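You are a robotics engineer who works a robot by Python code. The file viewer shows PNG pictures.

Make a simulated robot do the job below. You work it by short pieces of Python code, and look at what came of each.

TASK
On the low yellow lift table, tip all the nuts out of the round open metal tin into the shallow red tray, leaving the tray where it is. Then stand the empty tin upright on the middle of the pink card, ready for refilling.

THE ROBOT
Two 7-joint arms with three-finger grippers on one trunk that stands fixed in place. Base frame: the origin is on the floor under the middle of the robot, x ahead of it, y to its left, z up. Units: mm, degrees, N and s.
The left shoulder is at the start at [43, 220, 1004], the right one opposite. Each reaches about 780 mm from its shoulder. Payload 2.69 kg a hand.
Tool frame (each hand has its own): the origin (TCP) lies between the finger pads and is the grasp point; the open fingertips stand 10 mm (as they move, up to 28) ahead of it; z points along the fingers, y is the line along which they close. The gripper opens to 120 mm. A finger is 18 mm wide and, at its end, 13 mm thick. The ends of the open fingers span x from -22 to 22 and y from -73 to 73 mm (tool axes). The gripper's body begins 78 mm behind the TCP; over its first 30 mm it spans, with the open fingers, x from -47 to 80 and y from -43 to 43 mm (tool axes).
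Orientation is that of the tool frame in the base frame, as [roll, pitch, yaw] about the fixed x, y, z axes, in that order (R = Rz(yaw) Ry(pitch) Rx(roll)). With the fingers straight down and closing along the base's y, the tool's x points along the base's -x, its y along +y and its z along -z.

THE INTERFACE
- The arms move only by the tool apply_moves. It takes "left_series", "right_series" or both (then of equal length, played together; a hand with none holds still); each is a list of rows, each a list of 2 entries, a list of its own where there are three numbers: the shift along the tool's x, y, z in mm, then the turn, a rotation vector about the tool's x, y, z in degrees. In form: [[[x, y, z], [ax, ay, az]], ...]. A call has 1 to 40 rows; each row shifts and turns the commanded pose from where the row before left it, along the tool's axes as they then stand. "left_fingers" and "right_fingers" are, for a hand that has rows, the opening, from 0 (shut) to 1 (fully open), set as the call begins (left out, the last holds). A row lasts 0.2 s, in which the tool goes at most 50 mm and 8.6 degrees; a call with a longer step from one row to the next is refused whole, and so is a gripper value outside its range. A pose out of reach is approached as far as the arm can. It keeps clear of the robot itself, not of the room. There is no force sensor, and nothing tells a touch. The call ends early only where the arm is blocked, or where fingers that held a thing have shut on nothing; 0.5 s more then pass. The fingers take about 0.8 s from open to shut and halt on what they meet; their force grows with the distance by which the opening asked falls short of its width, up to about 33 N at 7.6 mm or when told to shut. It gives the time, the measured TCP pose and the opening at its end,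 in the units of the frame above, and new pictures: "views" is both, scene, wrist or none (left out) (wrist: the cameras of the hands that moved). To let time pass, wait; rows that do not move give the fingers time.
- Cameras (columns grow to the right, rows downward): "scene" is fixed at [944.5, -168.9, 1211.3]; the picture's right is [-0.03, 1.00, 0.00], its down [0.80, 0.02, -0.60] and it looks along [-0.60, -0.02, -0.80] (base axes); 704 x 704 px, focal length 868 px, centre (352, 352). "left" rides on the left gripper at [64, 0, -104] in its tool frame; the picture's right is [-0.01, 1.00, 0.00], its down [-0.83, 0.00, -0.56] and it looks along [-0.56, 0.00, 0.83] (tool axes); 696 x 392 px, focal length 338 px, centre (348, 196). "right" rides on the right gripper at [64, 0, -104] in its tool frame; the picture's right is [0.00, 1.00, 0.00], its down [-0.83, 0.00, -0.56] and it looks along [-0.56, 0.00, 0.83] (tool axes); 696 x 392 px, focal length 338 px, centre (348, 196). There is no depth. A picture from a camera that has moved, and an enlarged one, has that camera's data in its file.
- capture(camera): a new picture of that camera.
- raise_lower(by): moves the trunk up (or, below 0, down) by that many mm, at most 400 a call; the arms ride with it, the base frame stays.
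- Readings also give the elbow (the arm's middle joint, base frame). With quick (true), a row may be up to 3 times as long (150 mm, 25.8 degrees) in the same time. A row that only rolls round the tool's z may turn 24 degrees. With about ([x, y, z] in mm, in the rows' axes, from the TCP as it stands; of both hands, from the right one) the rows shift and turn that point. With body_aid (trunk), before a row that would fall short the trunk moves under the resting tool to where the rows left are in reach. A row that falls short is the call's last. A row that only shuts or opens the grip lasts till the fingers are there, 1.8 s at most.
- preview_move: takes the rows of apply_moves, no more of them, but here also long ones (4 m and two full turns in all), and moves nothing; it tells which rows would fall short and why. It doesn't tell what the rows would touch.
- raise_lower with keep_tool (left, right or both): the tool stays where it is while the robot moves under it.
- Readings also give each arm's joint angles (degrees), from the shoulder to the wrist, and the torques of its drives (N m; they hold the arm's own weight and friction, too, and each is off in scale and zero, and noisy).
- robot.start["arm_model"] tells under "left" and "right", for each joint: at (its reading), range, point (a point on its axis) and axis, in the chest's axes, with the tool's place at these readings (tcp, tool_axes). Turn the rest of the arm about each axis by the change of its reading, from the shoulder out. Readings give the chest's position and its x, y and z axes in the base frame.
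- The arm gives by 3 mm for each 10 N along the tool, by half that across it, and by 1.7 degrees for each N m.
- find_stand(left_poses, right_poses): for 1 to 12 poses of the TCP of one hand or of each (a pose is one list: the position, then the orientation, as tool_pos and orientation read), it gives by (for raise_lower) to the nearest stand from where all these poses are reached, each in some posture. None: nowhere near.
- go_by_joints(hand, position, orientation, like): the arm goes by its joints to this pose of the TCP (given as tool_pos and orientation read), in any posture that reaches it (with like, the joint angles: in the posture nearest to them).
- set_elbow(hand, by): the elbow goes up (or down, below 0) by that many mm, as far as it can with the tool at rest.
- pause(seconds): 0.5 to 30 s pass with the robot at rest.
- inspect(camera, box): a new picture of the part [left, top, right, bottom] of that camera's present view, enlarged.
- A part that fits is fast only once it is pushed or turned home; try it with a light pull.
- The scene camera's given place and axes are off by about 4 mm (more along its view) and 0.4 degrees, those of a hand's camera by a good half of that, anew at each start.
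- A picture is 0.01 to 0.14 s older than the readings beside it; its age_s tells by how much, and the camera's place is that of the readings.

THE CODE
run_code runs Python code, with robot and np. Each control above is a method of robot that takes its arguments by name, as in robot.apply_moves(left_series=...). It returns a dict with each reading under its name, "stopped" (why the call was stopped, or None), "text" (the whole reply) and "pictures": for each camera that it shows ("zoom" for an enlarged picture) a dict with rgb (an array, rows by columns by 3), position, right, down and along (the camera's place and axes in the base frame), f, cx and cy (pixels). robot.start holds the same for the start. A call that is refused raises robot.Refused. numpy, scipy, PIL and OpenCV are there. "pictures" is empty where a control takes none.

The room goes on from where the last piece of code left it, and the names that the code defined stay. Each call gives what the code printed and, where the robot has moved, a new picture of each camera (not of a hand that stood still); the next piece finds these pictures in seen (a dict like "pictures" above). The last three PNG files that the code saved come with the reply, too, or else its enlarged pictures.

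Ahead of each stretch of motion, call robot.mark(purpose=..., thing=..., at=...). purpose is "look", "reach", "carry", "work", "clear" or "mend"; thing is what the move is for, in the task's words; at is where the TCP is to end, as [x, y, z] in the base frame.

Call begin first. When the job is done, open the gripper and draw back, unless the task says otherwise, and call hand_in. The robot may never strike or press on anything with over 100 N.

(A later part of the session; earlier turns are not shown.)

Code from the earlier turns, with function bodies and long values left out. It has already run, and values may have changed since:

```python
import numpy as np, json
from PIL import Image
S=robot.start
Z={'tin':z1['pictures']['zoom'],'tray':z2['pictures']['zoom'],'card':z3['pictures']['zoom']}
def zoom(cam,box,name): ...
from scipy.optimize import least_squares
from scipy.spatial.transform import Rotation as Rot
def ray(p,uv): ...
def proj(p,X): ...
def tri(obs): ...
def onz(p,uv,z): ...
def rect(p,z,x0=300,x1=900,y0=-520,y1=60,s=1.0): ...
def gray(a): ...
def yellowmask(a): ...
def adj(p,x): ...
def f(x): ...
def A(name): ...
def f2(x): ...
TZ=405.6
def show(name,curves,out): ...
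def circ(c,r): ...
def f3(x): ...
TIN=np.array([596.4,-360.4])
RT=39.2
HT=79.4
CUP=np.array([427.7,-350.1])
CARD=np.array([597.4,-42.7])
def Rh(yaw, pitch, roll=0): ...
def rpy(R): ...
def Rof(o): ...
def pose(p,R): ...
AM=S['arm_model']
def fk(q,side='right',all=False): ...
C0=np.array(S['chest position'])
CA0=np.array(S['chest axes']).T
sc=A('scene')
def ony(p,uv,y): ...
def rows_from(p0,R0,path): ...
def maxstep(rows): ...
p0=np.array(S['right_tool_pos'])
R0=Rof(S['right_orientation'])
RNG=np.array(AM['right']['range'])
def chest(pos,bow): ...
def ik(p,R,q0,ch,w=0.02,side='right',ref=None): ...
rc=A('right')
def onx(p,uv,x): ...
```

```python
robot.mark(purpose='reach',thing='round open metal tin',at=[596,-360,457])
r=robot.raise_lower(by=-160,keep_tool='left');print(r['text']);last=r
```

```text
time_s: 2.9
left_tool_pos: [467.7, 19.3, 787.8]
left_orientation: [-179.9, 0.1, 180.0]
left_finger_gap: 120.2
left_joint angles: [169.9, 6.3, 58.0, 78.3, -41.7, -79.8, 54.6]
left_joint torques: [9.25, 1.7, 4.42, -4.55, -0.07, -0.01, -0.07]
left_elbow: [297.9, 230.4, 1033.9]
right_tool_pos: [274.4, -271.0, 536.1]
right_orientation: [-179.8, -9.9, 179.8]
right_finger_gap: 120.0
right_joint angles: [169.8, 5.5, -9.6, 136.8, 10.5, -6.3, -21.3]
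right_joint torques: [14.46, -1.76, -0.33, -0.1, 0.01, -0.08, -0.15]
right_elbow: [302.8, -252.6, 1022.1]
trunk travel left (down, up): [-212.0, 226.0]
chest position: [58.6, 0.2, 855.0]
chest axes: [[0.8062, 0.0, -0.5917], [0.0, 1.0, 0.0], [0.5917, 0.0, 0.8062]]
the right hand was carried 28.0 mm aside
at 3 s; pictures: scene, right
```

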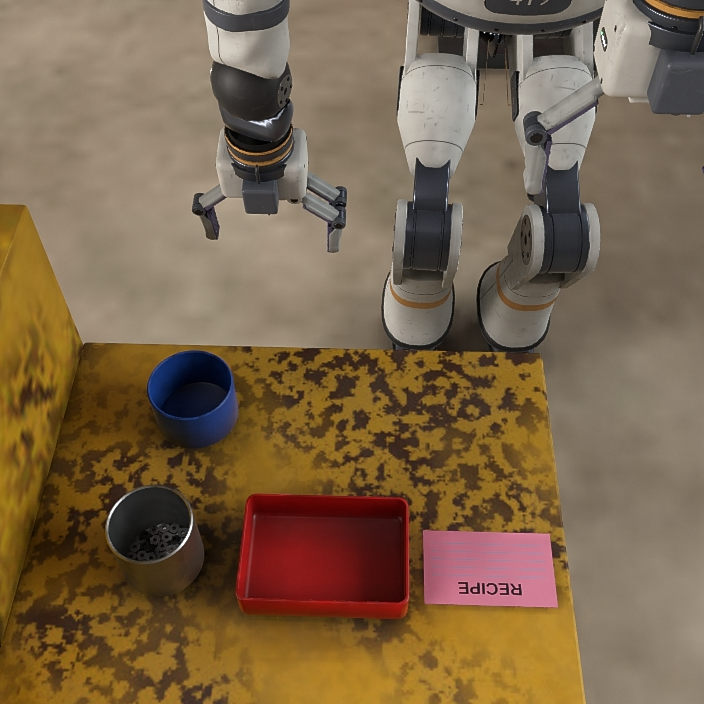

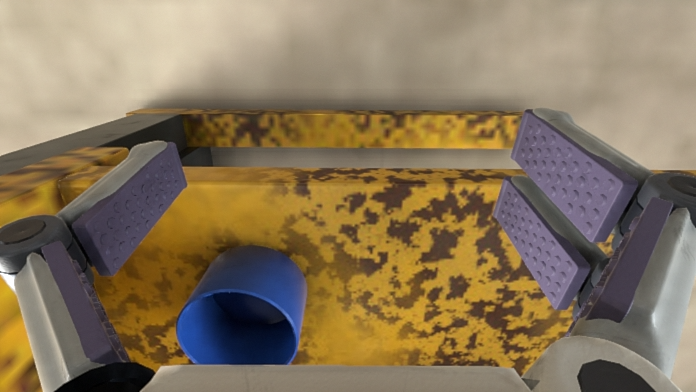

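```python
zoom('scene',[170,50,380,260],'hand')
p0=np.array(last['right_tool_pos']);R0=Rof(last['right_orientation'])
def box_edges(lo,hi):
    x0,y0,z0=lo;x1,y1,z1=hi
    return [np.array([[x0,y0,z],[x1,y0,z],[x1,y1,z],[x0,y1,z],[x0,y0,z]],float) for z in(z0,z1)]+[np.array([[x,y,z0],[x,y,z1]],float) for x in(x0,x1) for y in(y0,y1)]
cur=box_edges([-47,-17,-118],[-28,17,-78])+box_edges([-28,-43,-135],[28,43,-78])+[circ([0,0,z],33) for z in(-140,-165,-220)]+box_edges([-22,60,-35],[22,73,10])+box_edges([-9,-73,-35],[9,-60,10])
im=show('hand',[c@R0.T+p0 for c in cur],None)
Image.fromarray(np.hstack([Z['hand']['rgb'],im])).save('ov.png')
```

```text
hand (704, 704, 3) 2911.5 610.1 1012.4
at 3 s; pictures: hand.png, ov.png
```

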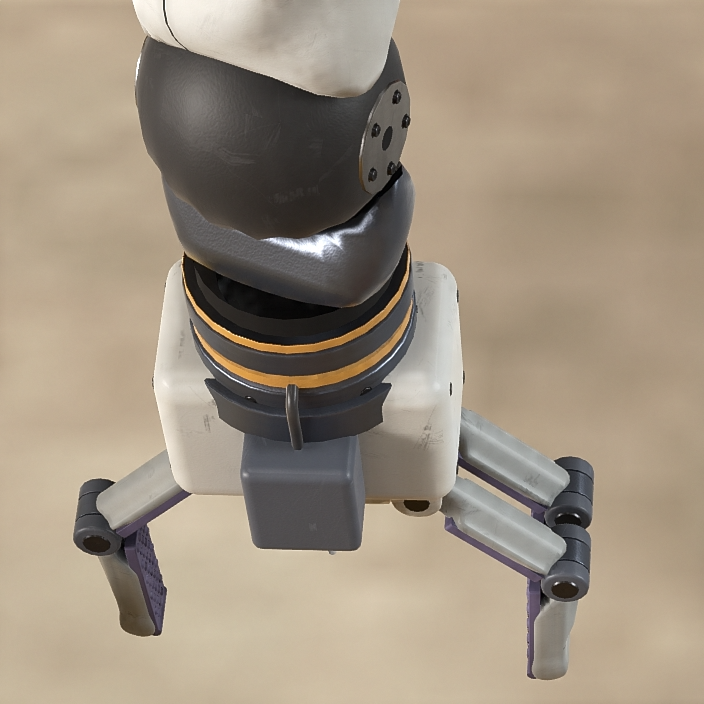

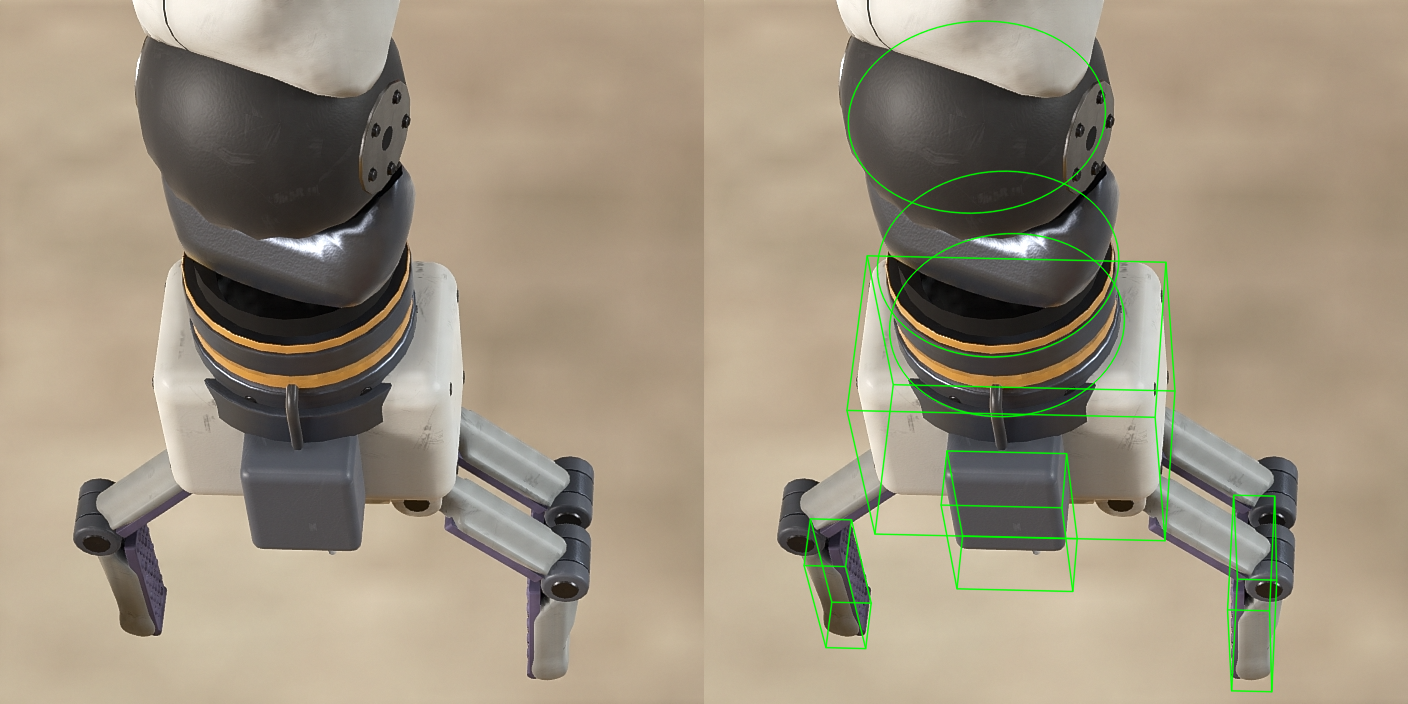

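```python
def boxpts(lo,hi,s=5):
    g=[np.linspace(a,b,max(2,int(np.ceil((b-a)/s))+1)) for a,b in zip(lo,hi)]
    P=np.stack(np.meshgrid(*g,indexing='ij'),-1).reshape(-1,3)
    return P[np.any((np.abs(P-lo)<1e-6)|(np.abs(P-hi)<1e-6),1)]
def handpts(gap):
    tip=10+ (120-gap)/42*13 if gap>78 else 24
    h=gap/2
    d={'fing':np.vstack([boxpts([-22,h,tip-45],[22,h+13,tip]),boxpts([-9,-h-13,tip-45],[9,-h,tip]),boxpts([-24,h,tip-58],[24,h+19,tip-40]),boxpts([-11,-h-19,tip-58],[11,-h,tip-40]),boxpts([-23,30,-78],[23,h+10,tip-58]),boxpts([-10,-h-10,-78],[10,-30,tip-58])]),
       'body':np.vstack([boxpts([-29,-43,-135],[29,43,-78]),boxpts([-48,-18,-135],[-28,18,-88])]),
       'cam':np.vstack([boxpts([28,-25,-108],[80,25,-85]),boxpts([28,-25,-135],[93,25,-108])]),
       'wrist':np.vstack([circ([0,0,z],40)[::3] for z in np.arange(-255,-134,10)])}
    return d
def sd_cyl(P,c,r,top):
    a=np.hypot(P[:,0]-c[0],P[:,1]-c[1])-r;b=P[:,2]-top
    return np.hypot(np.maximum(a,0),np.maximum(b,0))+np.minimum(np.maximum(a,b),0)
TRC=np.array([597,-201.7]);TRH=np.array([54.3,79.7]);TRZ=444.6
def sd_tray(P):
    q=np.abs(P[:,:2]-TRC)-TRH
    d=np.hypot(*np.maximum(q,0).T)+np.minimum(q.max(1),0)
    a=np.abs(d+2.5)-2.5;b=P[:,2]-TRZ
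    return np.hypot(np.maximum(a,0),np.maximum(b,0))+np.minimum(np.maximum(a,b),0)
def clear(p,R,parts,tin=None):
    out={}
    for k,L in parts.items():
        P=L@R.T+p
        ds={'cup':sd_cyl(P,CUP,44.7,465).min(),'tray':sd_tray(P).min(),'table':P[:,2].min()-TZ,'wall':P[:,1].min()+499}
        if tin is not None: ds['tin']=sd_cyl(P,tin,RT,TZ+HT).min()
        for o,d in ds.items():
            if o not in out or d<out[o][0]: out[o]=(int(round(d)),k)
    return out
HO=handpts(120);HC=handpts(78)
for al in(22,25,28,32):
    for yw in(0,-10,-15,-20,-25):
        print(al,yw,clear(np.r_[TIN,456],Rh(yw,al),HO,TIN))
for yw in(-10,0,10,20):
    print('place',yw,clear(np.r_[CARD,457],Rh(yw,26),HO),clear(np.r_[CARD,457],Rh(yw,26),handpts(100)))
```

```text
22 0 {'cup': (-6, 'body'), 'tray': (6, 'fing'), 'table': (26, 'fing'), 'wall': (60, 'fing'), 'tin': (10, 'fing')}
22 -10 {'cup': (-7, 'body'), 'tray': (7, 'fing'), 'table': (26, 'fing'), 'wall': (64, 'fing'), 'tin': (10, 'fing')}
22 -15 {'cup': (-6, 'body'), 'tray': (8, 'fing'), 'table': (26, 'fing'), 'wall': (64, 'fing'), 'tin': (10, 'fing')}
22 -20 {'cup': (-5, 'body'), 'tray': (9, 'fing'), 'table': (26, 'fing'), 'wall': (64, 'fing'), 'tin': (10, 'fing')}
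22 -25 {'cup': (1, 'body'), 'tray': (10, 'fing'), 'table': (26, 'fing'), 'wall': (65, 'fing'), 'tin': (10, 'fing')}
25 0 {'cup': (-2, 'body'), 'tray': (6, 'fing'), 'table': (26, 'fing'), 'wall': (60, 'fing'), 'tin': (10, 'fing')}
25 -10 {'cup': (-2, 'body'), 'tray': (7, 'fing'), 'table': (26, 'fing'), 'wall': (64, 'fing'), 'tin': (10, 'fing')}
25 -15 {'cup': (-2, 'body'), 'tray': (8, 'fing'), 'table': (26, 'fing'), 'wall': (63, 'fing'), 'tin': (10, 'fing')}
25 -20 {'cup': (-1, 'body'), 'tray': (9, 'fing'), 'table': (26, 'fing'), 'wall': (64, 'fing'), 'tin': (10, 'fing')}
25 -25 {'cup': (4, 'body'), 'tray': (11, 'fing'), 'table': (26, 'fing'), 'wall': (65, 'fing'), 'tin': (10, 'fing')}
28 0 {'cup': (3, 'body'), 'tray': (6, 'fing'), 'table': (26, 'fing'), 'wall': (60, 'fing'), 'tin': (9, 'fing')}
28 -10 {'cup': (2, 'body'), 'tray': (7, 'fing'), 'table': (26, 'fing'), 'wall': (63, 'fing'), 'tin': (9, 'fing')}
28 -15 {'cup': (3, 'body'), 'tray': (8, 'fing'), 'table': (26, 'fing'), 'wall': (63, 'fing'), 'tin': (9, 'fing')}
28 -20 {'cup': (4, 'body'), 'tray': (9, 'fing'), 'table': (26, 'fing'), 'wall': (63, 'fing'), 'tin': (9, 'fing')}
28 -25 {'cup': (9, 'body'), 'tray': (11, 'fing'), 'table': (26, 'fing'), 'wall': (64, 'fing'), 'tin': (9, 'fing')}
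32 0 {'cup': (10, 'body'), 'tray': (6, 'fing'), 'table': (26, 'fing'), 'wall': (60, 'fing'), 'tin': (9, 'fing')}
32 -10 {'cup': (10, 'body'), 'tray': (7, 'fing'), 'table': (26, 'fing'), 'wall': (63, 'fing'), 'tin': (9, 'fing')}
32 -15 {'cup': (10, 'body'), 'tray': (8, 'fing'), 'table': (26, 'fing'), 'wall': (63, 'fing'), 'tin': (9, 'fing')}
32 -20 {'cup': (12, 'body'), 'tray': (10, 'fing'), 'table': (26, 'fing'), 'wall': (63, 'fing'), 'tin': (9, 'fing')}
32 -25 {'cup': (16, 'body'), 'tray': (11, 'fing'), 'table': (26, 'fing'), 'wall': (64, 'fing'), 'tin': (9, 'fing')}
place -10 {'cup': (216, 'fing'), 'tray': (7, 'fing'), 'table': (27, 'fing'), 'wall': (381, 'fing')} {'cup': (227, 'fing'), 'tray': (15, 'fing'), 'table': (25, 'fing'), 'wall': (390, 'fing')}
place 0 {'cup': (209, 'fing'), 'tray': (4, 'fing'), 'table': (27, 'fing'), 'wall': (377, 'fing')} {'cup': (218, 'fing'), 'tray': (10, 'fing'), 'table': (25, 'fing'), 'wall': (387, 'fing')}
place 10 {'cup': (202, 'fing'), 'tray': (3, 'fing'), 'table': (27, 'fing'), 'wall': (369, 'fing')} {'cup': (203, 'body'), 'tray': (6, 'fing'), 'table': (25, 'fing'), 'wall': (377, 'wrist')}
place 20 {'cup': (175, 'wrist'), 'tray': (2, 'fing'), 'table': (27, 'fing'), 'wall': (340, 'wrist')} {'cup': (175, 'wrist'), 'tray': (4, 'fing'), 'table': (25, 'fing'), 'wall': (340, 'wrist')}
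at 3 s; pictures: none, as the robot has not moved
```

```python
AL=30;YW=-25;GZ=458
RG=Rh(YW,AL);PG=np.r_[TIN,GZ]
H106=handpts(106)
print(clear(PG,RG,H106,TIN))
PRE=PG-RG[:,2]*70+[0,0,8]
def ease(n,a=0.15):
    t=(np.arange(n)+.5)/n;v=np.minimum(1,np.minimum(t,1-t)/a+0.15);s=np.cumsum(v);return s/s[-1]
p0=np.array(last['right_tool_pos']);R0=Rof(last['right_orientation'])
CH=(np.array(last['chest position']),np.array(last['chest axes']).T)
print(Rot.from_matrix(R0.T@Rh(0,99.9,-180)).as_rotvec(degrees=True))
path1=[]
for t in ease(30):
    p=p0+(PRE-p0)*t+np.array([0,12,22])*4*t*(1-t)
    path1.append((p,Rh(YW*t,99.9+(AL-99.9)*t,-180*(1-t))))
rows1=rows_from(p0,R0,path1);print(maxstep(rows1))
q=np.array(last['right_joint angles'])
for i,(p,R) in enumerate(path1):
    q,e,el=ik(p,R,q,CH)
    if i%3==2: print(i,p.round(0),q.round(0),el.round(0),clear(p,R,H106,TIN))
print(robot.preview_move(right_series=rows1)['text'])
def tinmodel(c,pg,Rg):
    W=np.vstack([circ([c[0],c[1],z],RT) for z in np.linspace(TZ,TZ+HT,21)])
    return (W-pg)@Rg,(circ([c[0],c[1],TZ+HT],RT)-pg)@Rg,Rg.T@[0,0,1.]
TL,RIML,UL=tinmodel(TIN,PG,RG)
parts=dict(HC);parts['tin']=TL
pp=[(PG,RG)]
for rho,be in[(-60,28),(-80,27),(-95,26),(-105,25),(-115,24),(-125,22),(-135,20),(-145,18),(-155,15),(-165,12)]:
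    R=Rh(-30,be,rho);u=R@UL;rimw=RIML@R.T;lip=rimw[rimw[:,2].argmin()]
    az=u[:2]/np.linalg.norm(u[:2]);xy=TRC-az*22-lip[:2]
    for z in np.arange(470,560):
        c=clear(np.r_[xy,z],R,parts)
        if c['tray'][0]>=9 and c['table'][0]>=25:break
    q,e,el=ik(np.r_[xy,z],R,q,CH);pp.append((np.r_[xy,z],R))
    print(rho,be,'tilt',round(np.degrees(np.arccos(u[2]))),'az',round(np.degrees(np.arctan2(u[1],u[0]))),'tcp',np.r_[xy,z].round(0),'lip',(np.r_[xy,z]+lip).round(0),c['tray'],c['table'],q.round(0))
print(robot.preview_move(right_series=rows_from(p0,R0,path1[2::3]+pp+[(np.r_[CARD,520],Rh(-10,AL)),(np.r_[CARD,458],Rh(-10,AL))]))['text'])
```

```text
{'cup': (14, 'body'), 'tray': (17, 'fing'), 'table': (26, 'fing'), 'wall': (69, 'fing'), 'tin': (6, 'fing')}
[-0.166 -0.    -0.197]
(np.float64(11.365097856318457), np.float64(8.094689466969072))
2 [ 289. -272.  539.] [170.   0. -13. 137.  68.  -9. -67.] [ 304. -229. 1024.] {'cup': (116, 'fing'), 'tray': (234, 'fing'), 'table': (115, 'fing'), 'wall': (154, 'fing'), 'tin': (261, 'body')}
5 [ 318. -275.  542.] [170.  -5. -16. 138. 104. -16. -79.] [ 305. -202. 1023.] {'cup': (102, 'fing'), 'tray': (189, 'fing'), 'table': (121, 'fing'), 'wall': (158, 'fing'), 'tin': (223, 'fing')}
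8 [ 348. -279.  544.] [168.  -8. -18. 137. 124. -22. -73.] [ 308. -187. 1017.] {'cup': (84, 'fing'), 'tray': (158, 'fing'), 'table': (115, 'fing'), 'wall': (172, 'body'), 'tin': (175, 'fing')}
11 [ 378. -284.  543.] [166.  -9. -18. 137. 141. -28. -64.] [ 313. -183. 1009.] {'cup': (79, 'fing'), 'tray': (142, 'fing'), 'table': (105, 'fing'), 'wall': (169, 'body'), 'tin': (140, 'fing')}
14 [ 408. -291.  541.] [164.  -8. -17. 135. 156. -33. -55.] [ 321. -187.  997.] {'cup': (58, 'fing'), 'tray': (129, 'fing'), 'table': (94, 'fing'), 'wall': (166, 'body'), 'tin': (118, 'fing')}
17 [ 438. -299.  536.] [158. -13. -19. 132. 164. -42. -32.] [ 332. -163.  970.] {'cup': (42, 'fing'), 'tray': (125, 'fing'), 'table': (83, 'fing'), 'wall': (144, 'fing'), 'tin': (100, 'fing')}
20 [ 468. -308.  528.] [148. -23. -28. 127. 164. -49.   3.] [ 337. -118.  923.] {'cup': (42, 'fing'), 'tray': (93, 'fing'), 'table': (75, 'fing'), 'wall': (123, 'fing'), 'tin': (84, 'fing')}
23 [ 498. -318.  519.] [143. -23. -34. 120. 164. -50.  29.] [ 344. -121.  898.] {'cup': (55, 'fing'), 'tray': (53, 'fing'), 'table': (73, 'fing'), 'wall': (110, 'fing'), 'tin': (66, 'fing')}
26 [ 527. -329.  507.] [137. -23. -40. 111. 164. -49.  56.] [ 349. -123.  872.] {'cup': (44, 'fing'), 'tray': (39, 'fing'), 'table': (77, 'fing'), 'wall': (102, 'fing'), 'tin': (45, 'fing')}
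29 [ 541. -335.  501.] [134. -23. -43. 106. 164. -46.  69.] [ 351. -124.  858.] {'cup': (33, 'fing'), 'tray': (41, 'fing'), 'table': (69, 'fing'), 'wall': (95, 'fing'), 'tin': (33, 'fing')}
right hand would fall short: row 20, 21, 22, 23, 24, 25, 26, 27, 28, 29 (row 20: the arm would meet the robot's body; short by 4.0 mm and 3.0 degrees; another posture of the arm reaches the last pose; with body_aid the robot looks for a place from which the rows are in reach)
-60 28 tilt 52 az 78 tcp [ 582. -267.  516.] lip [ 592. -223.  502.] (9, 'tin') (47, 'tin') [141. -23. -33.  95. 164. -26.   8.]
-80 27 tilt 69 az 84 tcp [ 591. -263.  503.] lip [ 595. -224.  476.] (9, 'tin') (39, 'fing') [137. -23. -35.  89. 164. -23.  -9.]
-95 26 tilt 81 az 89 tcp [ 597. -256.  500.] lip [ 597. -224.  465.] (9, 'fing') (37, 'fing') [136. -23. -35.  86. 164. -21. -23.]
-105 25 tilt 90 az 93 tcp [ 600. -251.  505.] lip [ 598. -224.  466.] (9, 'fing') (42, 'fing') [136. -23. -35.  85. 164. -20. -34.]
-115 24 tilt 98 az 98 tcp [ 603. -245.  502.] lip [ 600. -224.  460.] (9, 'fing') (40, 'fing') [135. -23. -35.  83. 164. -19. -43.]
-125 22 tilt 106 az 102 tcp [ 605. -238.  498.] lip [ 602. -223.  453.] (9, 'fing') (39, 'fing') [133. -23. -37.  79. 164. -17. -52.]
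-135 20 tilt 114 az 108 tcp [ 607. -231.  491.] lip [ 604. -223.  444.] (9, 'fing') (37, 'fing') [128. -23. -10.  83.  54.  56.  44.]
-145 18 tilt 121 az 114 tcp [ 607. -224.  492.] lip [ 606. -222.  444.] (9, 'cam') (34, 'cam') [127. -23.  -9.  82.  55.  60.  33.]
-155 15 tilt 129 az 122 tcp [ 605. -218.  498.] lip [ 609. -220.  451.] (9, 'cam') (29, 'cam') [126. -23.  -7.  81.  55.  64.  22.]
-165 12 tilt 136 az 131 tcp [ 605. -212.  506.] lip [ 612. -218.  459.] (9, 'cam') (29, 'cam') [126. -23.  -6.  80.  55.  68.  11.]
right hand would fall short: row 7, 8, 9, 10, 11, 12, 13, 14, 15, 16, 17, 18, 19, 20, 21, 22, 23 (row 7: the arm would meet the robot's body; short by 14.0 mm and 10.0 degrees; another posture of the arm reaches the last pose; with body_aid the robot looks for a place from which the rows are in reach)
at 3 s; pictures: scene
```

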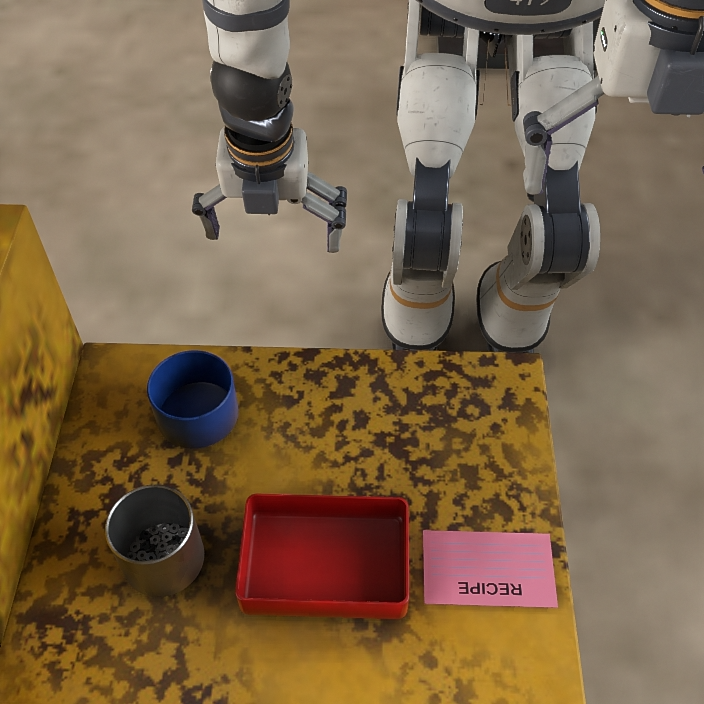

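```python
qn=np.array(last['right_joint angles'])
cands=[]
for ref in([130,20,10,105,0,55,160],[125,35,25,105,5,60,145],[115,50,45,105,7,65,125]):
    q,e,el=ik(PRE,RG,np.array(ref,float),CH);print(q.round(0),round(e,2),el.round(0));cands.append(q)
    q2=q.copy()
    for p,R in pp[:1]+pp[1::3]:
        q2,e,el=ik(p,R,q2,CH);print('     ',q2.round(0),round(e,2),el.round(0))
def fkw(q):
    T,RR=fk(q);return CH[1]@T+CH[0],Rot.from_matrix(CH[1]@RR).as_matrix()
print(fkw(qn)[0]-p0)
for qt in cands[1:]:
    path1=[]
    dp=p0-fkw(qn)[0];dR=Rot.from_matrix(R0@fkw(qn)[1].T).as_rotvec()
    for t in ease(30):
        p,R=fkw(qn+(qt-qn)*t);path1.append((p+dp*(1-t),Rot.from_rotvec(dR*(1-t)).as_matrix()@R))
    path1[-1]=(PRE,RG)
    for i,(p,R) in enumerate(path1):
        if i%3==2: print(i,p.round(0),R[:,2].round(2),clear(p,R,H106,TIN))
    rows1=rows_from(p0,R0,path1);print(maxstep(rows1))
    print(robot.preview_move(right_series=rows_from(p0,R0,path1+pp[:1]+pp[1::3]+[pp[4],(np.r_[CARD,520],Rh(-10,AL)),(np.r_[CARD,458],Rh(-10,AL))]))['text'])
```

```text
[138.  23.  13. 108.  13.  69. 163.] 0.0 [ 345. -329.  870.]
      [128.  22.  14.  86.  12.  56. 162.] 0.0 [ 349. -321.  825.]
      [140.  -6.   4.  99.  40.  59. 115.] 0.01 [ 362. -186.  885.]
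      [135. -19.  -7.  91.  48.  52.  76.] 0.01 [ 352. -127.  857.]
      [128. -23. -10.  83.  54.  56.  44.] 0.01 [ 345. -111.  823.]
      [126. -23.  -6.  80.  55.  68.  11.] 0.01 [ 343. -109.  812.]
[132.  37.  27. 108.   8.  72. 146.] 0.0 [ 316. -385.  842.]
      [123.  32.  29.  86.   8.  59. 148.] 0.0 [ 326. -365.  806.]
      [137.   8.  18.  99.  33.  69. 100.] 0.01 [ 364. -253.  872.]
      [135.  -6.   7.  91.  41.  63.  64.] 0.01 [ 365. -187.  859.]
      [129. -15.   1.  83.  48.  63.  37.] 0.01 [ 357. -146.  827.]
      [126. -23.  -5.  80.  54.  68.  10.] 0.01 [ 344. -110.  812.]
[119.  49.  49. 108.   2.  74. 129.] 0.0 [ 277. -427.  798.]
      [113.  42.  50.  86.   2.  60. 132.] 0.0 [ 294. -400.  773.]
      [129.  23.  36.  99.  23.  78.  83.] 0.01 [ 349. -321.  835.]
      [130.  10.  25.  91.  31.  73.  49.] 0.01 [ 365. -258.  839.]
      [126.  -1.  18.  83.  36.  74.  25.] 0.0 [ 366. -208.  817.]
      [125. -10.  11.  80.  42.  79.   1.] 0.0 [ 360. -164.  809.]
[ 0.892  0.508 -0.652]
2 [ 293. -265.  525.] [-0.11  0.01 -0.99] {'cup': (104, 'fing'), 'tray': (229, 'fing'), 'table': (102, 'fing'), 'wall': (161, 'fing'), 'tin': (252, 'body')}
5 [ 330. -251.  505.] [ 0.03  0.04 -1.  ] {'cup': (82, 'fing'), 'tray': (170, 'fing'), 'table': (82, 'fing'), 'wall': (177, 'fing'), 'tin': (227, 'fing')}
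8 [ 368. -239.  490.] [ 0.17  0.06 -0.98] {'cup': (68, 'fing'), 'tray': (118, 'fing'), 'table': (58, 'fing'), 'wall': (200, 'fing'), 'tin': (183, 'fing')}
11 [ 406. -231.  480.] [ 0.31  0.07 -0.95] {'cup': (66, 'fing'), 'tray': (79, 'fing'), 'table': (40, 'fing'), 'wall': (207, 'body'), 'tin': (140, 'fing')}
14 [ 442. -230.  476.] [ 0.44  0.06 -0.89] {'cup': (72, 'fing'), 'tray': (58, 'fing'), 'table': (28, 'fing'), 'wall': (213, 'body'), 'tin': (101, 'fing')}
17 [ 475. -237.  476.] [ 0.56  0.02 -0.82] {'cup': (70, 'fing'), 'tray': (49, 'fing'), 'table': (23, 'fing'), 'wall': (208, 'body'), 'tin': (65, 'fing')}
20 [ 503. -254.  480.] [ 0.67 -0.06 -0.74] {'cup': (60, 'fing'), 'tray': (49, 'fing'), 'table': (28, 'fing'), 'wall': (177, 'fing'), 'tin': (39, 'fing')}
23 [ 525. -280.  487.] [ 0.74 -0.17 -0.65] {'cup': (48, 'fing'), 'tray': (17, 'fing'), 'table': (43, 'fing'), 'wall': (148, 'fing'), 'tin': (23, 'fing')}
26 [ 538. -315.  496.] [ 0.78 -0.3  -0.55] {'cup': (37, 'fing'), 'tray': (30, 'fing'), 'table': (66, 'fing'), 'wall': (116, 'fing'), 'tin': (24, 'fing')}
29 [ 541. -335.  501.] [ 0.78 -0.37 -0.5 ] {'cup': (33, 'fing'), 'tray': (41, 'fing'), 'table': (69, 'fing'), 'wall': (95, 'fing'), 'tin': (33, 'fing')}
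(np.float64(15.17848635927767), np.float64(8.480699312776366))
every row is in reach
2 [ 290. -256.  521.] [-0.12  0.03 -0.99] {'cup': (105, 'fing'), 'tray': (233, 'fing'), 'table': (99, 'fing'), 'wall': (168, 'fing'), 'tin': (253, 'body')}
5 [ 323. -225.  497.] [ 0.    0.11 -0.99] {'cup': (93, 'fing'), 'tray': (180, 'fing'), 'table': (70, 'fing'), 'wall': (199, 'fing'), 'tin': (235, 'body')}
8 [ 358. -196.  480.] [ 0.14  0.18 -0.97] {'cup': (101, 'fing'), 'tray': (129, 'fing'), 'table': (45, 'fing'), 'wall': (217, 'wrist'), 'tin': (219, 'body')}
11 [ 395. -174.  472.] [ 0.29  0.23 -0.93] {'cup': (107, 'body'), 'tray': (86, 'fing'), 'table': (28, 'fing'), 'wall': (227, 'wrist'), 'tin': (199, 'fing')}
14 [ 434. -165.  470.] [ 0.44  0.24 -0.87] {'cup': (102, 'body'), 'tray': (56, 'fing'), 'table': (20, 'fing'), 'wall': (234, 'wrist'), 'tin': (164, 'fing')}
17 [ 472. -173.  473.] [ 0.58  0.19 -0.79] {'cup': (95, 'body'), 'tray': (43, 'fing'), 'table': (21, 'fing'), 'wall': (238, 'wrist'), 'tin': (121, 'fing')}
20 [ 505. -199.  480.] [ 0.7   0.09 -0.71] {'cup': (79, 'body'), 'tray': (36, 'fing'), 'table': (31, 'fing'), 'wall': (227, 'fing'), 'tin': (75, 'fing')}
23 [ 530. -244.  487.] [ 0.77 -0.07 -0.63] {'cup': (58, 'fing'), 'tray': (18, 'fing'), 'table': (47, 'fing'), 'wall': (181, 'fing'), 'tin': (33, 'fing')}
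26 [ 541. -302.  496.] [ 0.8  -0.26 -0.54] {'cup': (37, 'fing'), 'tray': (33, 'fing'), 'table': (68, 'fing'), 'wall': (129, 'fing'), 'tin': (20, 'fing')}
29 [ 541. -335.  501.] [ 0.78 -0.37 -0.5 ] {'cup': (33, 'fing'), 'tray': (41, 'fing'), 'table': (69, 'fing'), 'wall': (95, 'fing'), 'tin': (33, 'fing')}
(np.float64(20.565234877795653), np.float64(8.714678693196152))
every row is in reach
at 3 s; pictures: scene
```

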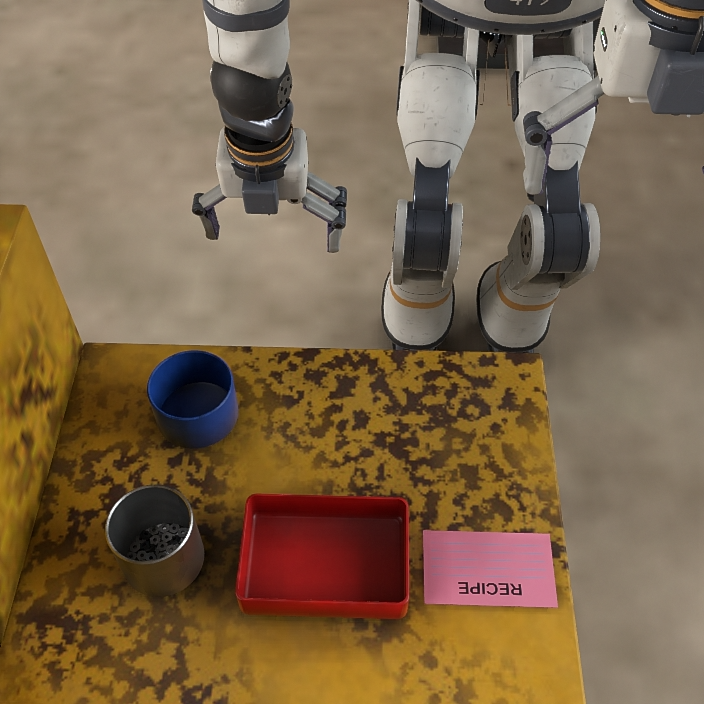

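```python
qt=cands[1]
path1=[]
for t in ease(30):
    _,R=fkw(qn+(qt-qn)*t)
    path1.append((p0+(PRE-p0)*t+np.array([0,12,8])*4*t*(1-t),Rot.from_rotvec(dR*(1-t)).as_matrix()@R))
path1[-1]=(PRE,RG)
rows1=rows_from(p0,R0,path1);print(maxstep(rows1))
q=qn.copy()
for i,(p,R) in enumerate(path1):
    q,e,el=ik(p,R,q,CH)
    if i%3==2 or i<4: print(i,p.round(0),q.round(0),el.round(0),clear(p,R,H106,TIN))
print(robot.preview_move(right_series=rows1)['text'])
print(robot.preview_move(right_series=rows_from(p0,R0,path1+pp[:1]+pp[1::3]+[pp[4],(np.r_[CARD,520],Rh(-10,AL)),(np.r_[CARD,458],Rh(-10,AL))]))['text'])
```

```text
(np.float64(10.912021582893964), np.float64(8.480699312776366))
0 [ 277. -271.  536.] [170.   5. -10. 137.  17.  -6. -26.] [ 303. -252. 1023.] {'cup': (116, 'fing'), 'tray': (255, 'fing'), 'table': (112, 'fing'), 'wall': (156, 'fing'), 'tin': (263, 'body')}
1 [ 282. -271.  536.] [170.   5. -11. 137.  32.  -6. -39.] [ 303. -250. 1023.] {'cup': (115, 'fing'), 'tray': (247, 'fing'), 'table': (113, 'fing'), 'wall': (155, 'fing'), 'tin': (261, 'body')}
2 [ 289. -272.  536.] [170.   4. -11. 137.  56.  -6. -58.] [ 303. -247. 1024.] {'cup': (112, 'fing'), 'tray': (236, 'fing'), 'table': (113, 'fing'), 'wall': (154, 'fing'), 'tin': (259, 'body')}
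3 [ 298. -273.  536.] [170.   4. -12. 137.  79.  -7. -77.] [ 304. -245. 1024.] {'cup': (108, 'fing'), 'tray': (221, 'fing'), 'table': (114, 'fing'), 'wall': (153, 'fing'), 'tin': (256, 'body')}
5 [ 318. -275.  535.] [168.  -1. -16. 136. 105. -16. -88.] [ 309. -223. 1018.] {'cup': (98, 'fing'), 'tray': (192, 'fing'), 'table': (112, 'fing'), 'wall': (153, 'fing'), 'tin': (229, 'fing')}
8 [ 348. -279.  533.] [166.  -1. -19. 136. 121. -24. -85.] [ 315. -223. 1011.] {'cup': (81, 'fing'), 'tray': (156, 'fing'), 'table': (102, 'fing'), 'wall': (160, 'fing'), 'tin': (181, 'fing')}
11 [ 378. -284.  530.] [164.   2. -19. 134. 135. -30. -79.] [ 320. -238. 1002.] {'cup': (63, 'fing'), 'tray': (133, 'fing'), 'table': (90, 'fing'), 'wall': (153, 'body'), 'tin': (140, 'fing')}
14 [ 408. -291.  527.] [162.   7. -17. 133. 148. -37. -71.] [ 324. -261.  990.] {'cup': (44, 'fing'), 'tray': (121, 'fing'), 'table': (78, 'fing'), 'wall': (151, 'body'), 'tin': (108, 'fing')}
17 [ 438. -299.  522.] [159.  12. -12. 130. 160. -43. -62.] [ 328. -288.  974.] {'cup': (30, 'fing'), 'tray': (112, 'fing'), 'table': (69, 'fing'), 'wall': (147, 'body'), 'tin': (88, 'fing')}
20 [ 468. -308.  517.] [150.  -2. -18. 126. 164. -55. -25.] [ 351. -218.  938.] {'cup': (35, 'fing'), 'tray': (94, 'fing'), 'table': (65, 'fing'), 'wall': (123, 'fing'), 'tin': (72, 'fing')}
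23 [ 498. -318.  511.] [137. -23. -37. 120. 164. -60.  28.] [ 349. -122.  874.] {'cup': (51, 'fing'), 'tray': (53, 'fing'), 'table': (67, 'fing'), 'wall': (110, 'fing'), 'tin': (56, 'fing')}
26 [ 527. -329.  505.] [135. -23. -41. 111. 164. -52.  55.] [ 350. -123.  865.] {'cup': (42, 'fing'), 'tray': (36, 'fing'), 'table': (75, 'fing'), 'wall': (102, 'fing'), 'tin': (41, 'fing')}
29 [ 541. -335.  501.] [134. -23. -43. 106. 164. -46.  69.] [ 351. -124.  858.] {'cup': (33, 'fing'), 'tray': (41, 'fing'), 'table': (69, 'fing'), 'wall': (95, 'fing'), 'tin': (33, 'fing')}
right hand would fall short: row 22, 23, 24, 25, 26, 27, 28, 29 (row 22: the arm would meet the robot's body; short by 3.0 mm and 2.0 degrees; another posture of the arm reaches the last pose; with body_aid the robot looks for a place from which the rows are in reach)
right hand would fall short: row 22, 23, 24, 25, 26, 27, 28, 29, 30, 31, 32, 33, 34, 35, 36, 37, 38 (row 22: the arm would meet the robot's body; short by 3.0 mm and 2.0 degrees; another posture of the arm reaches the last pose; with body_aid the robot looks for a place from which the rows are in reach)
at 3 s; pictures: scene
```

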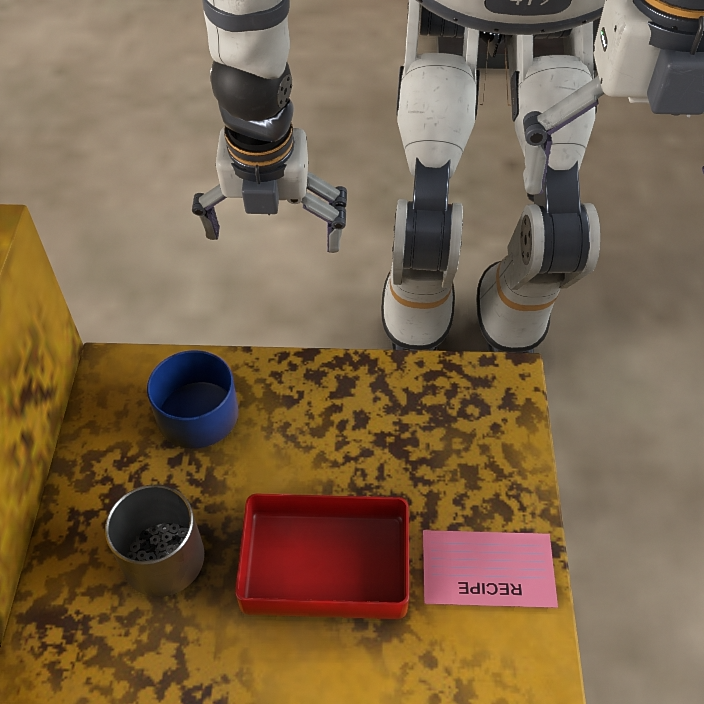

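```python
ts=np.linspace(0,1,15)[1:-1]
def qpath(c,t): return qn+(qt-qn)*t+c*4*t*(1-t)
def f(c):
    r=[]
    for t in ts:
        q=qpath(c,t);p,R=fkw(q)
        r+=list((p-(p0+(PRE-p0)*t+np.array([0,12,4])*4*t*(1-t)))*[0.1,0.3,1])
        r.append(10*max(0,q[0]-169.5))
    return np.r_[r,c*[.3,1,1,.3,3,.3,2]]
c=least_squares(f,np.zeros(7)).x;print(c)
path1=[]
for t in ease(31):
    p,R=fkw(qpath(c,t));path1.append((p+dp*(1-t),Rot.from_rotvec(dR*(1-t)).as_matrix()@R))
path1[-1]=(PRE,RG)
rows1=rows_from(p0,R0,path1);print(maxstep(rows1))
q=qn.copy()
for i,(p,R) in enumerate(path1):
    q,e,el=ik(p,R,q,CH,w=0.3)
    if i%3==0 or i<6: print(i,p.round(0),q.round(0),el.round(0),clear(p,R,H106,TIN))
print(robot.preview_move(right_series=rows1)['text'])
print(robot.preview_move(right_series=rows_from(p0,R0,path1+pp[:1]+pp[1::3]+[pp[4],(np.r_[CARD,520],Rh(-10,AL)),(np.r_[CARD,458],Rh(-10,AL))]))['text'])
```

```text
[11.3    2.17  -9.592  9.773  1.051  4.668 -0.002]
(np.float64(11.06168305952408), np.float64(8.214555539444682))
0 [ 277. -272.  536.] [170.   6. -10. 137.  11.  -5. -21.] [ 303. -255. 1023.] {'cup': (116, 'fing'), 'tray': (255, 'fing'), 'table': (112, 'fing'), 'wall': (155, 'fing'), 'tin': (263, 'body')}
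1 [ 282. -273.  535.] [170.   7. -10. 137.  13.  -4. -19.] [ 303. -258. 1023.] {'cup': (115, 'fing'), 'tray': (246, 'fing'), 'table': (111, 'fing'), 'wall': (153, 'fing'), 'tin': (262, 'body')}
2 [ 288. -275.  534.] [170.   8. -10. 137.  15.  -1. -17.] [ 302. -263. 1022.] {'cup': (112, 'fing'), 'tray': (234, 'fing'), 'table': (110, 'fing'), 'wall': (151, 'fing'), 'tin': (259, 'body')}
3 [ 298. -277.  532.] [170.   9.  -9. 137.  18.   2. -14.] [ 301. -271. 1021.] {'cup': (108, 'fing'), 'tray': (218, 'fing'), 'table': (110, 'fing'), 'wall': (150, 'fing'), 'tin': (255, 'fing')}
4 [ 308. -279.  531.] [170.  11.  -9. 137.  20.   5. -11.] [ 300. -280. 1020.] {'cup': (103, 'fing'), 'tray': (202, 'fing'), 'table': (110, 'fing'), 'wall': (149, 'fing'), 'tin': (238, 'fing')}
5 [ 318. -282.  529.] [170.  13.  -8. 137.  22.   9.  -7.] [ 298. -291. 1018.] {'cup': (92, 'fing'), 'tray': (186, 'fing'), 'table': (108, 'fing'), 'wall': (150, 'fing'), 'tin': (221, 'fing')}
6 [ 329. -283.  528.] [170.  16.  -7. 137.  24.  13.  -4.] [ 296. -303. 1016.] {'cup': (82, 'fing'), 'tray': (172, 'fing'), 'table': (104, 'fing'), 'wall': (152, 'fing'), 'tin': (203, 'fing')}
9 [ 361. -288.  525.] [169.  25.  -3. 136.  29.  24.   7.] [ 287. -346. 1000.] {'cup': (66, 'fing'), 'tray': (140, 'fing'), 'table': (92, 'fing'), 'wall': (164, 'fing'), 'tin': (156, 'fing')}
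12 [ 394. -291.  523.] [165.  36.   4. 134.  29.  36.  19.] [ 276. -389.  971.] {'cup': (48, 'fing'), 'tray': (122, 'fing'), 'table': (79, 'fing'), 'wall': (163, 'body'), 'tin': (119, 'fing')}
15 [ 427. -293.  521.] [159.  45.  13. 132.  26.  46.  33.] [ 266. -422.  932.] {'cup': (29, 'fing'), 'tray': (108, 'fing'), 'table': (70, 'fing'), 'wall': (164, 'body'), 'tin': (95, 'fing')}
18 [ 459. -295.  519.] [149.  51.  24. 128.  20.  54.  51.] [ 261. -439.  894.] {'cup': (28, 'fing'), 'tray': (104, 'fing'), 'table': (62, 'fing'), 'wall': (152, 'fing'), 'tin': (79, 'fing')}
21 [ 489. -299.  516.] [139.  53.  34. 123.  14.  60.  71.] [ 262. -444.  860.] {'cup': (50, 'fing'), 'tray': (69, 'fing'), 'table': (61, 'fing'), 'wall': (134, 'fing'), 'tin': (64, 'fing')}
24 [ 515. -308.  512.] [129.  53.  43. 118.   8.  66.  93.] [ 266. -441.  830.] {'cup': (60, 'fing'), 'tray': (37, 'fing'), 'table': (66, 'fing'), 'wall': (120, 'fing'), 'tin': (47, 'fing')}
27 [ 535. -324.  505.] [119.  52.  51. 111.   3.  71. 115.] [ 268. -436.  802.] {'cup': (45, 'fing'), 'tray': (38, 'fing'), 'table': (75, 'fing'), 'wall': (107, 'fing'), 'tin': (35, 'fing')}
30 [ 541. -335.  501.] [115.  51.  54. 108.   1.  74. 126.] [ 268. -432.  788.] {'cup': (33, 'fing'), 'tray': (41, 'fing'), 'table': (69, 'fing'), 'wall': (95, 'fing'), 'tin': (33, 'fing')}
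every row is in reach
every row is in reach
at 3 s; pictures: scene
```

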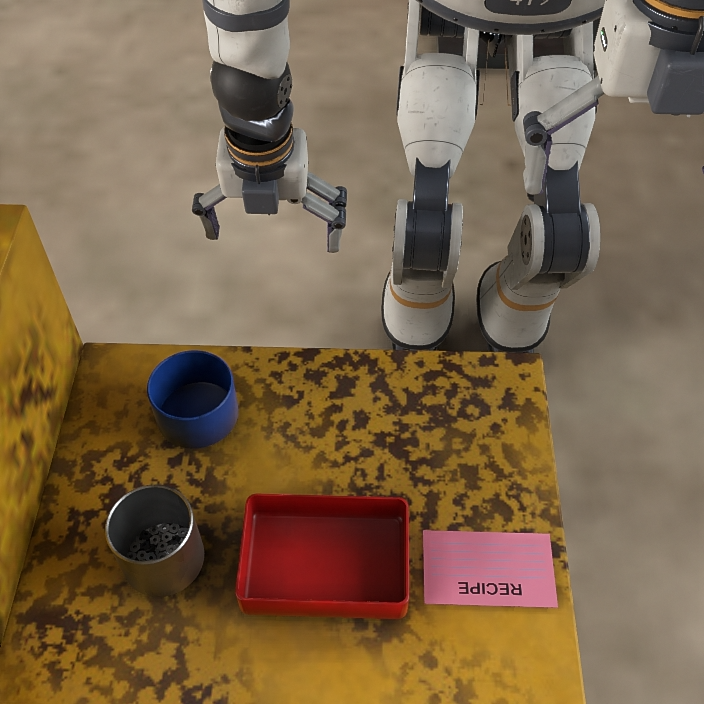

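```python
robot.mark(purpose='reach',thing='round open metal tin',at=[float(v) for v in PG])
last=robot.apply_moves(right_series=rows1,right_fingers=0.9);print(last['text'])
CMD=(PRE.copy(),RG.copy())
def meas(): return np.array(last['right_tool_pos']),Rof(last['right_orientation'])
def err():
    p,R=meas();print('err',p-CMD[0],Rot.from_matrix(R@CMD[1].T).as_rotvec(degrees=True))
err()
```

```text
time_s: 8.3
left_tool_pos: [468.3, 20.7, 787.1]
left_orientation: [-180.0, 0.1, 180.0]
left_finger_gap: 120.2
left_joint angles: [170.2, 6.3, 58.1, 78.1, -41.6, -80.2, 54.6]
left_joint torques: [9.23, 1.92, 4.57, -4.22, -0.15, 0.06, -0.02]
left_elbow: [296.4, 228.7, 1031.1]
right_tool_pos: [462.9, -293.4, 516.7]
right_orientation: [144.1, -14.1, 60.5]
right_finger_gap: 108.1
right_joint angles: [147.9, -21.7, -25.6, 127.2, 163.4, -51.2, -20.8]
right_joint torques: [17.97, -0.71, -4.68, -0.37, 0.47, -0.45, -0.13]
right_elbow: [341.2, -124.9, 916.2]
right hand out of reach, approached as far as the arm can: row 20 (row 20: the arm would meet the robot's body; short by 6.0 mm and 4.0 degrees)
right joints allow a turn about the tool's z of: [190.0, 0.0]
trunk travel left (down, up): [-212.0, 226.0]
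chest position: [59.6, -0.3, 852.8]
chest axes: [[0.8044, 0.0, -0.594], [0.0, 1.0, 0.0], [0.594, 0.0, 0.8044]]
err [-78.558  41.38   15.7  ] [-43.177  34.594  56.968]
at 8 s; pictures: scene, right
```

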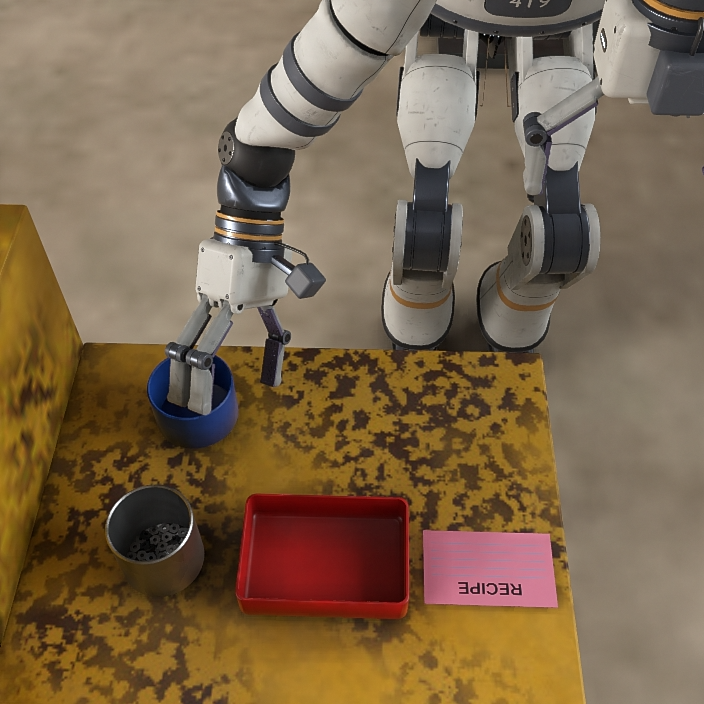

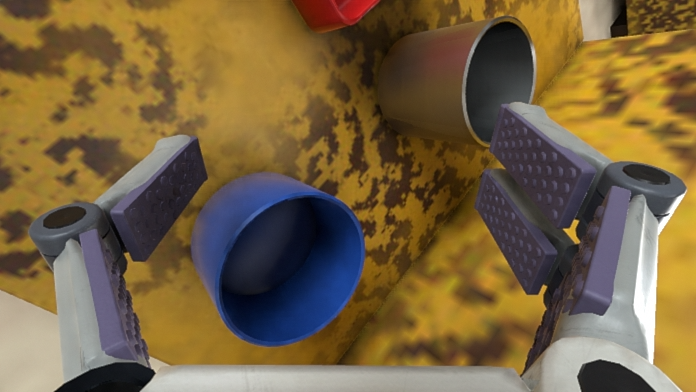

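```python
qn=np.array(last['right_joint angles']);p0,R0=meas()
CH=(np.array(last['chest position']),np.array(last['chest axes']).T)
print(fkw(qn)[0]-p0)
H108=handpts(108)
for dz,back in[(0,0),(30,0),(50,0),(20,20)]:
  for ref in([138,23,13,108,13,69,163],[132,37,27,108,8,72,146],[119,49,49,108,2,74,129]):
    tgt=PRE+[0,0,dz]-RG[:,2]*back
    qt,e,el=ik(tgt,RG,np.array(ref,float),CH)
    worst={}
    P=[]
    for t in np.linspace(0,1,41):
        p,R=fkw(qn+(qt-qn)*t);P.append(p)
        for k,v in clear(p,R,H108,TIN).items():
            if k not in worst or v[0]<worst[k][0]: worst[k]=(v[0],v[1],round(float(t),2))
    print(dz,back,qt.round(0),worst);print(np.array(P)[::8].round(0).tolist())
zoom('scene',[170,170,370,370],'hand2')
cur=box_edges([28,-25,-108],[80,25,-85])+box_edges([28,-25,-135],[93,25,-108])+box_edges([-28,-43,-135],[28,43,-78])
im=show('hand2',[c@R0.T+p0 for c in cur],None)
Image.fromarray(im).save('ov.png')
```

```text
[ 1.683 -0.753 -0.192]
0 0 [138.  23.  12. 108.  13.  70. 163.] {'cup': (-18, 'fing', 0.15), 'tray': (6, 'fing', 0.95), 'table': (-28, 'fing', 0.68), 'wall': (82, 'fing', 0.75), 'tin': (33, 'fing', 0.98)}
[[465.0, -294.0, 517.0], [355.0, -269.0, 442.0], [292.0, -289.0, 425.0], [320.0, -331.0, 418.0], [423.0, -350.0, 430.0], [541.0, -335.0, 501.0]]
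0 0 [133.  37.  27. 108.   8.  73. 146.] {'cup': (-42, 'fing', 0.78), 'tray': (2, 'fing', 0.95), 'table': (-43, 'fing', 0.7), 'wall': (94, 'fing', 1.0), 'tin': (35, 'fing', 0.98)}
[[465.0, -294.0, 517.0], [339.0, -252.0, 431.0], [270.0, -253.0, 410.0], [301.0, -281.0, 395.0], [415.0, -305.0, 407.0], [541.0, -335.0, 501.0]]
0 0 [119.  49.  49. 108.   2.  74. 129.] {'cup': (-26, 'fing', 0.88), 'tray': (0, 'fing', 0.95), 'table': (-56, 'fing', 0.55), 'wall': (94, 'fing', 1.0), 'tin': (28, 'fing', 0.98)}
[[465.0, -294.0, 517.0], [312.0, -221.0, 415.0], [234.0, -191.0, 396.0], [273.0, -197.0, 375.0], [408.0, -234.0, 388.0], [541.0, -335.0, 501.0]]
30 0 [145.  24.  12. 113.  15.  69. 161.] {'cup': (-15, 'fing', 0.18), 'tray': (25, 'fing', 0.93), 'table': (-8, 'fing', 0.65), 'wall': (80, 'fing', 0.75), 'tin': (39, 'fing', 0.95)}
[[465.0, -294.0, 517.0], [356.0, -271.0, 449.0], [294.0, -291.0, 436.0], [320.0, -333.0, 436.0], [422.0, -352.0, 454.0], [541.0, -335.0, 531.0]]
30 0 [138.  39.  27. 113.  10.  73. 143.] {'cup': (-33, 'fing', 0.78), 'tray': (21, 'fing', 0.93), 'table': (-23, 'fing', 0.68), 'wall': (94, 'fing', 1.0), 'tin': (46, 'fing', 1.0)}
[[465.0, -294.0, 517.0], [340.0, -255.0, 437.0], [271.0, -255.0, 421.0], [301.0, -283.0, 412.0], [415.0, -307.0, 430.0], [541.0, -335.0, 531.0]]
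30 0 [124.  52.  49. 113.   5.  75. 125.] {'cup': (-19, 'fing', 0.88), 'tray': (19, 'fing', 0.93), 'table': (-42, 'fing', 0.5), 'wall': (94, 'fing', 1.0), 'tin': (37, 'fing', 0.95)}
[[465.0, -294.0, 517.0], [311.0, -223.0, 420.0], [232.0, -191.0, 405.0], [272.0, -197.0, 391.0], [408.0, -232.0, 410.0], [541.0, -335.0, 531.0]]
50 0 [149.  24.  11. 116.  16.  68. 160.] {'cup': (-14, 'fing', 0.18), 'tray': (40, 'fing', 0.93), 'table': (5, 'fing', 0.62), 'wall': (79, 'fing', 0.78), 'tin': (47, 'fing', 0.95)}
[[465.0, -294.0, 517.0], [358.0, -273.0, 453.0], [296.0, -292.0, 444.0], [321.0, -334.0, 447.0], [422.0, -353.0, 469.0], [541.0, -335.0, 551.0]]
50 0 [142.  40.  26. 116.  12.  73. 142.] {'cup': (-26, 'fing', 0.75), 'tray': (34, 'fing', 0.93), 'table': (-10, 'fing', 0.65), 'wall': (94, 'fing', 1.0), 'tin': (56, 'fing', 0.98)}
[[465.0, -294.0, 517.0], [341.0, -256.0, 441.0], [273.0, -256.0, 428.0], [302.0, -284.0, 423.0], [416.0, -307.0, 445.0], [541.0, -335.0, 551.0]]
50 0 [127.  54.  50. 116.   7.  76. 123.] {'cup': (-14, 'fing', 0.1), 'tray': (32, 'fing', 0.93), 'table': (-34, 'fing', 0.48), 'wall': (94, 'fing', 1.0), 'tin': (46, 'fing', 0.93)}
[[465.0, -294.0, 517.0], [311.0, -224.0, 422.0], [232.0, -190.0, 412.0], [272.0, -195.0, 401.0], [409.0, -231.0, 424.0], [541.0, -335.0, 551.0]]
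20 20 [144.  24.  12. 117.  15.  73. 162.] {'cup': (-14, 'fing', 0.15), 'tray': (35, 'fing', 0.93), 'table': (-6, 'fing', 0.65), 'wall': (79, 'fing', 0.75), 'tin': (53, 'fing', 0.95)}
[[465.0, -294.0, 517.0], [349.0, -273.0, 448.0], [280.0, -295.0, 439.0], [304.0, -337.0, 440.0], [406.0, -352.0, 456.0], [526.0, -327.0, 531.0]]
20 20 [138.  39.  27. 117.  10.  76. 144.] {'cup': (-27, 'fing', 0.78), 'tray': (32, 'fing', 0.93), 'table': (-23, 'fing', 0.7), 'wall': (101, 'fing', 1.0), 'tin': (58, 'fing', 1.0)}
[[465.0, -294.0, 517.0], [331.0, -257.0, 437.0], [257.0, -259.0, 424.0], [284.0, -288.0, 415.0], [399.0, -307.0, 431.0], [526.0, -327.0, 531.0]]
20 20 [123.  53.  49. 117.   4.  78. 126.] {'cup': (-22, 'fing', 0.88), 'tray': (30, 'fing', 0.95), 'table': (-40, 'fing', 0.5), 'wall': (101, 'fing', 1.0), 'tin': (51, 'fing', 0.95)}
[[465.0, -294.0, 517.0], [302.0, -225.0, 420.0], [218.0, -196.0, 408.0], [254.0, -202.0, 393.0], [391.0, -233.0, 410.0], [526.0, -327.0, 531.0]]
hand2 (704, 704, 3) 3057.0 640.6 640.6
at 8 s; pictures: hand2.png, ov.png
```

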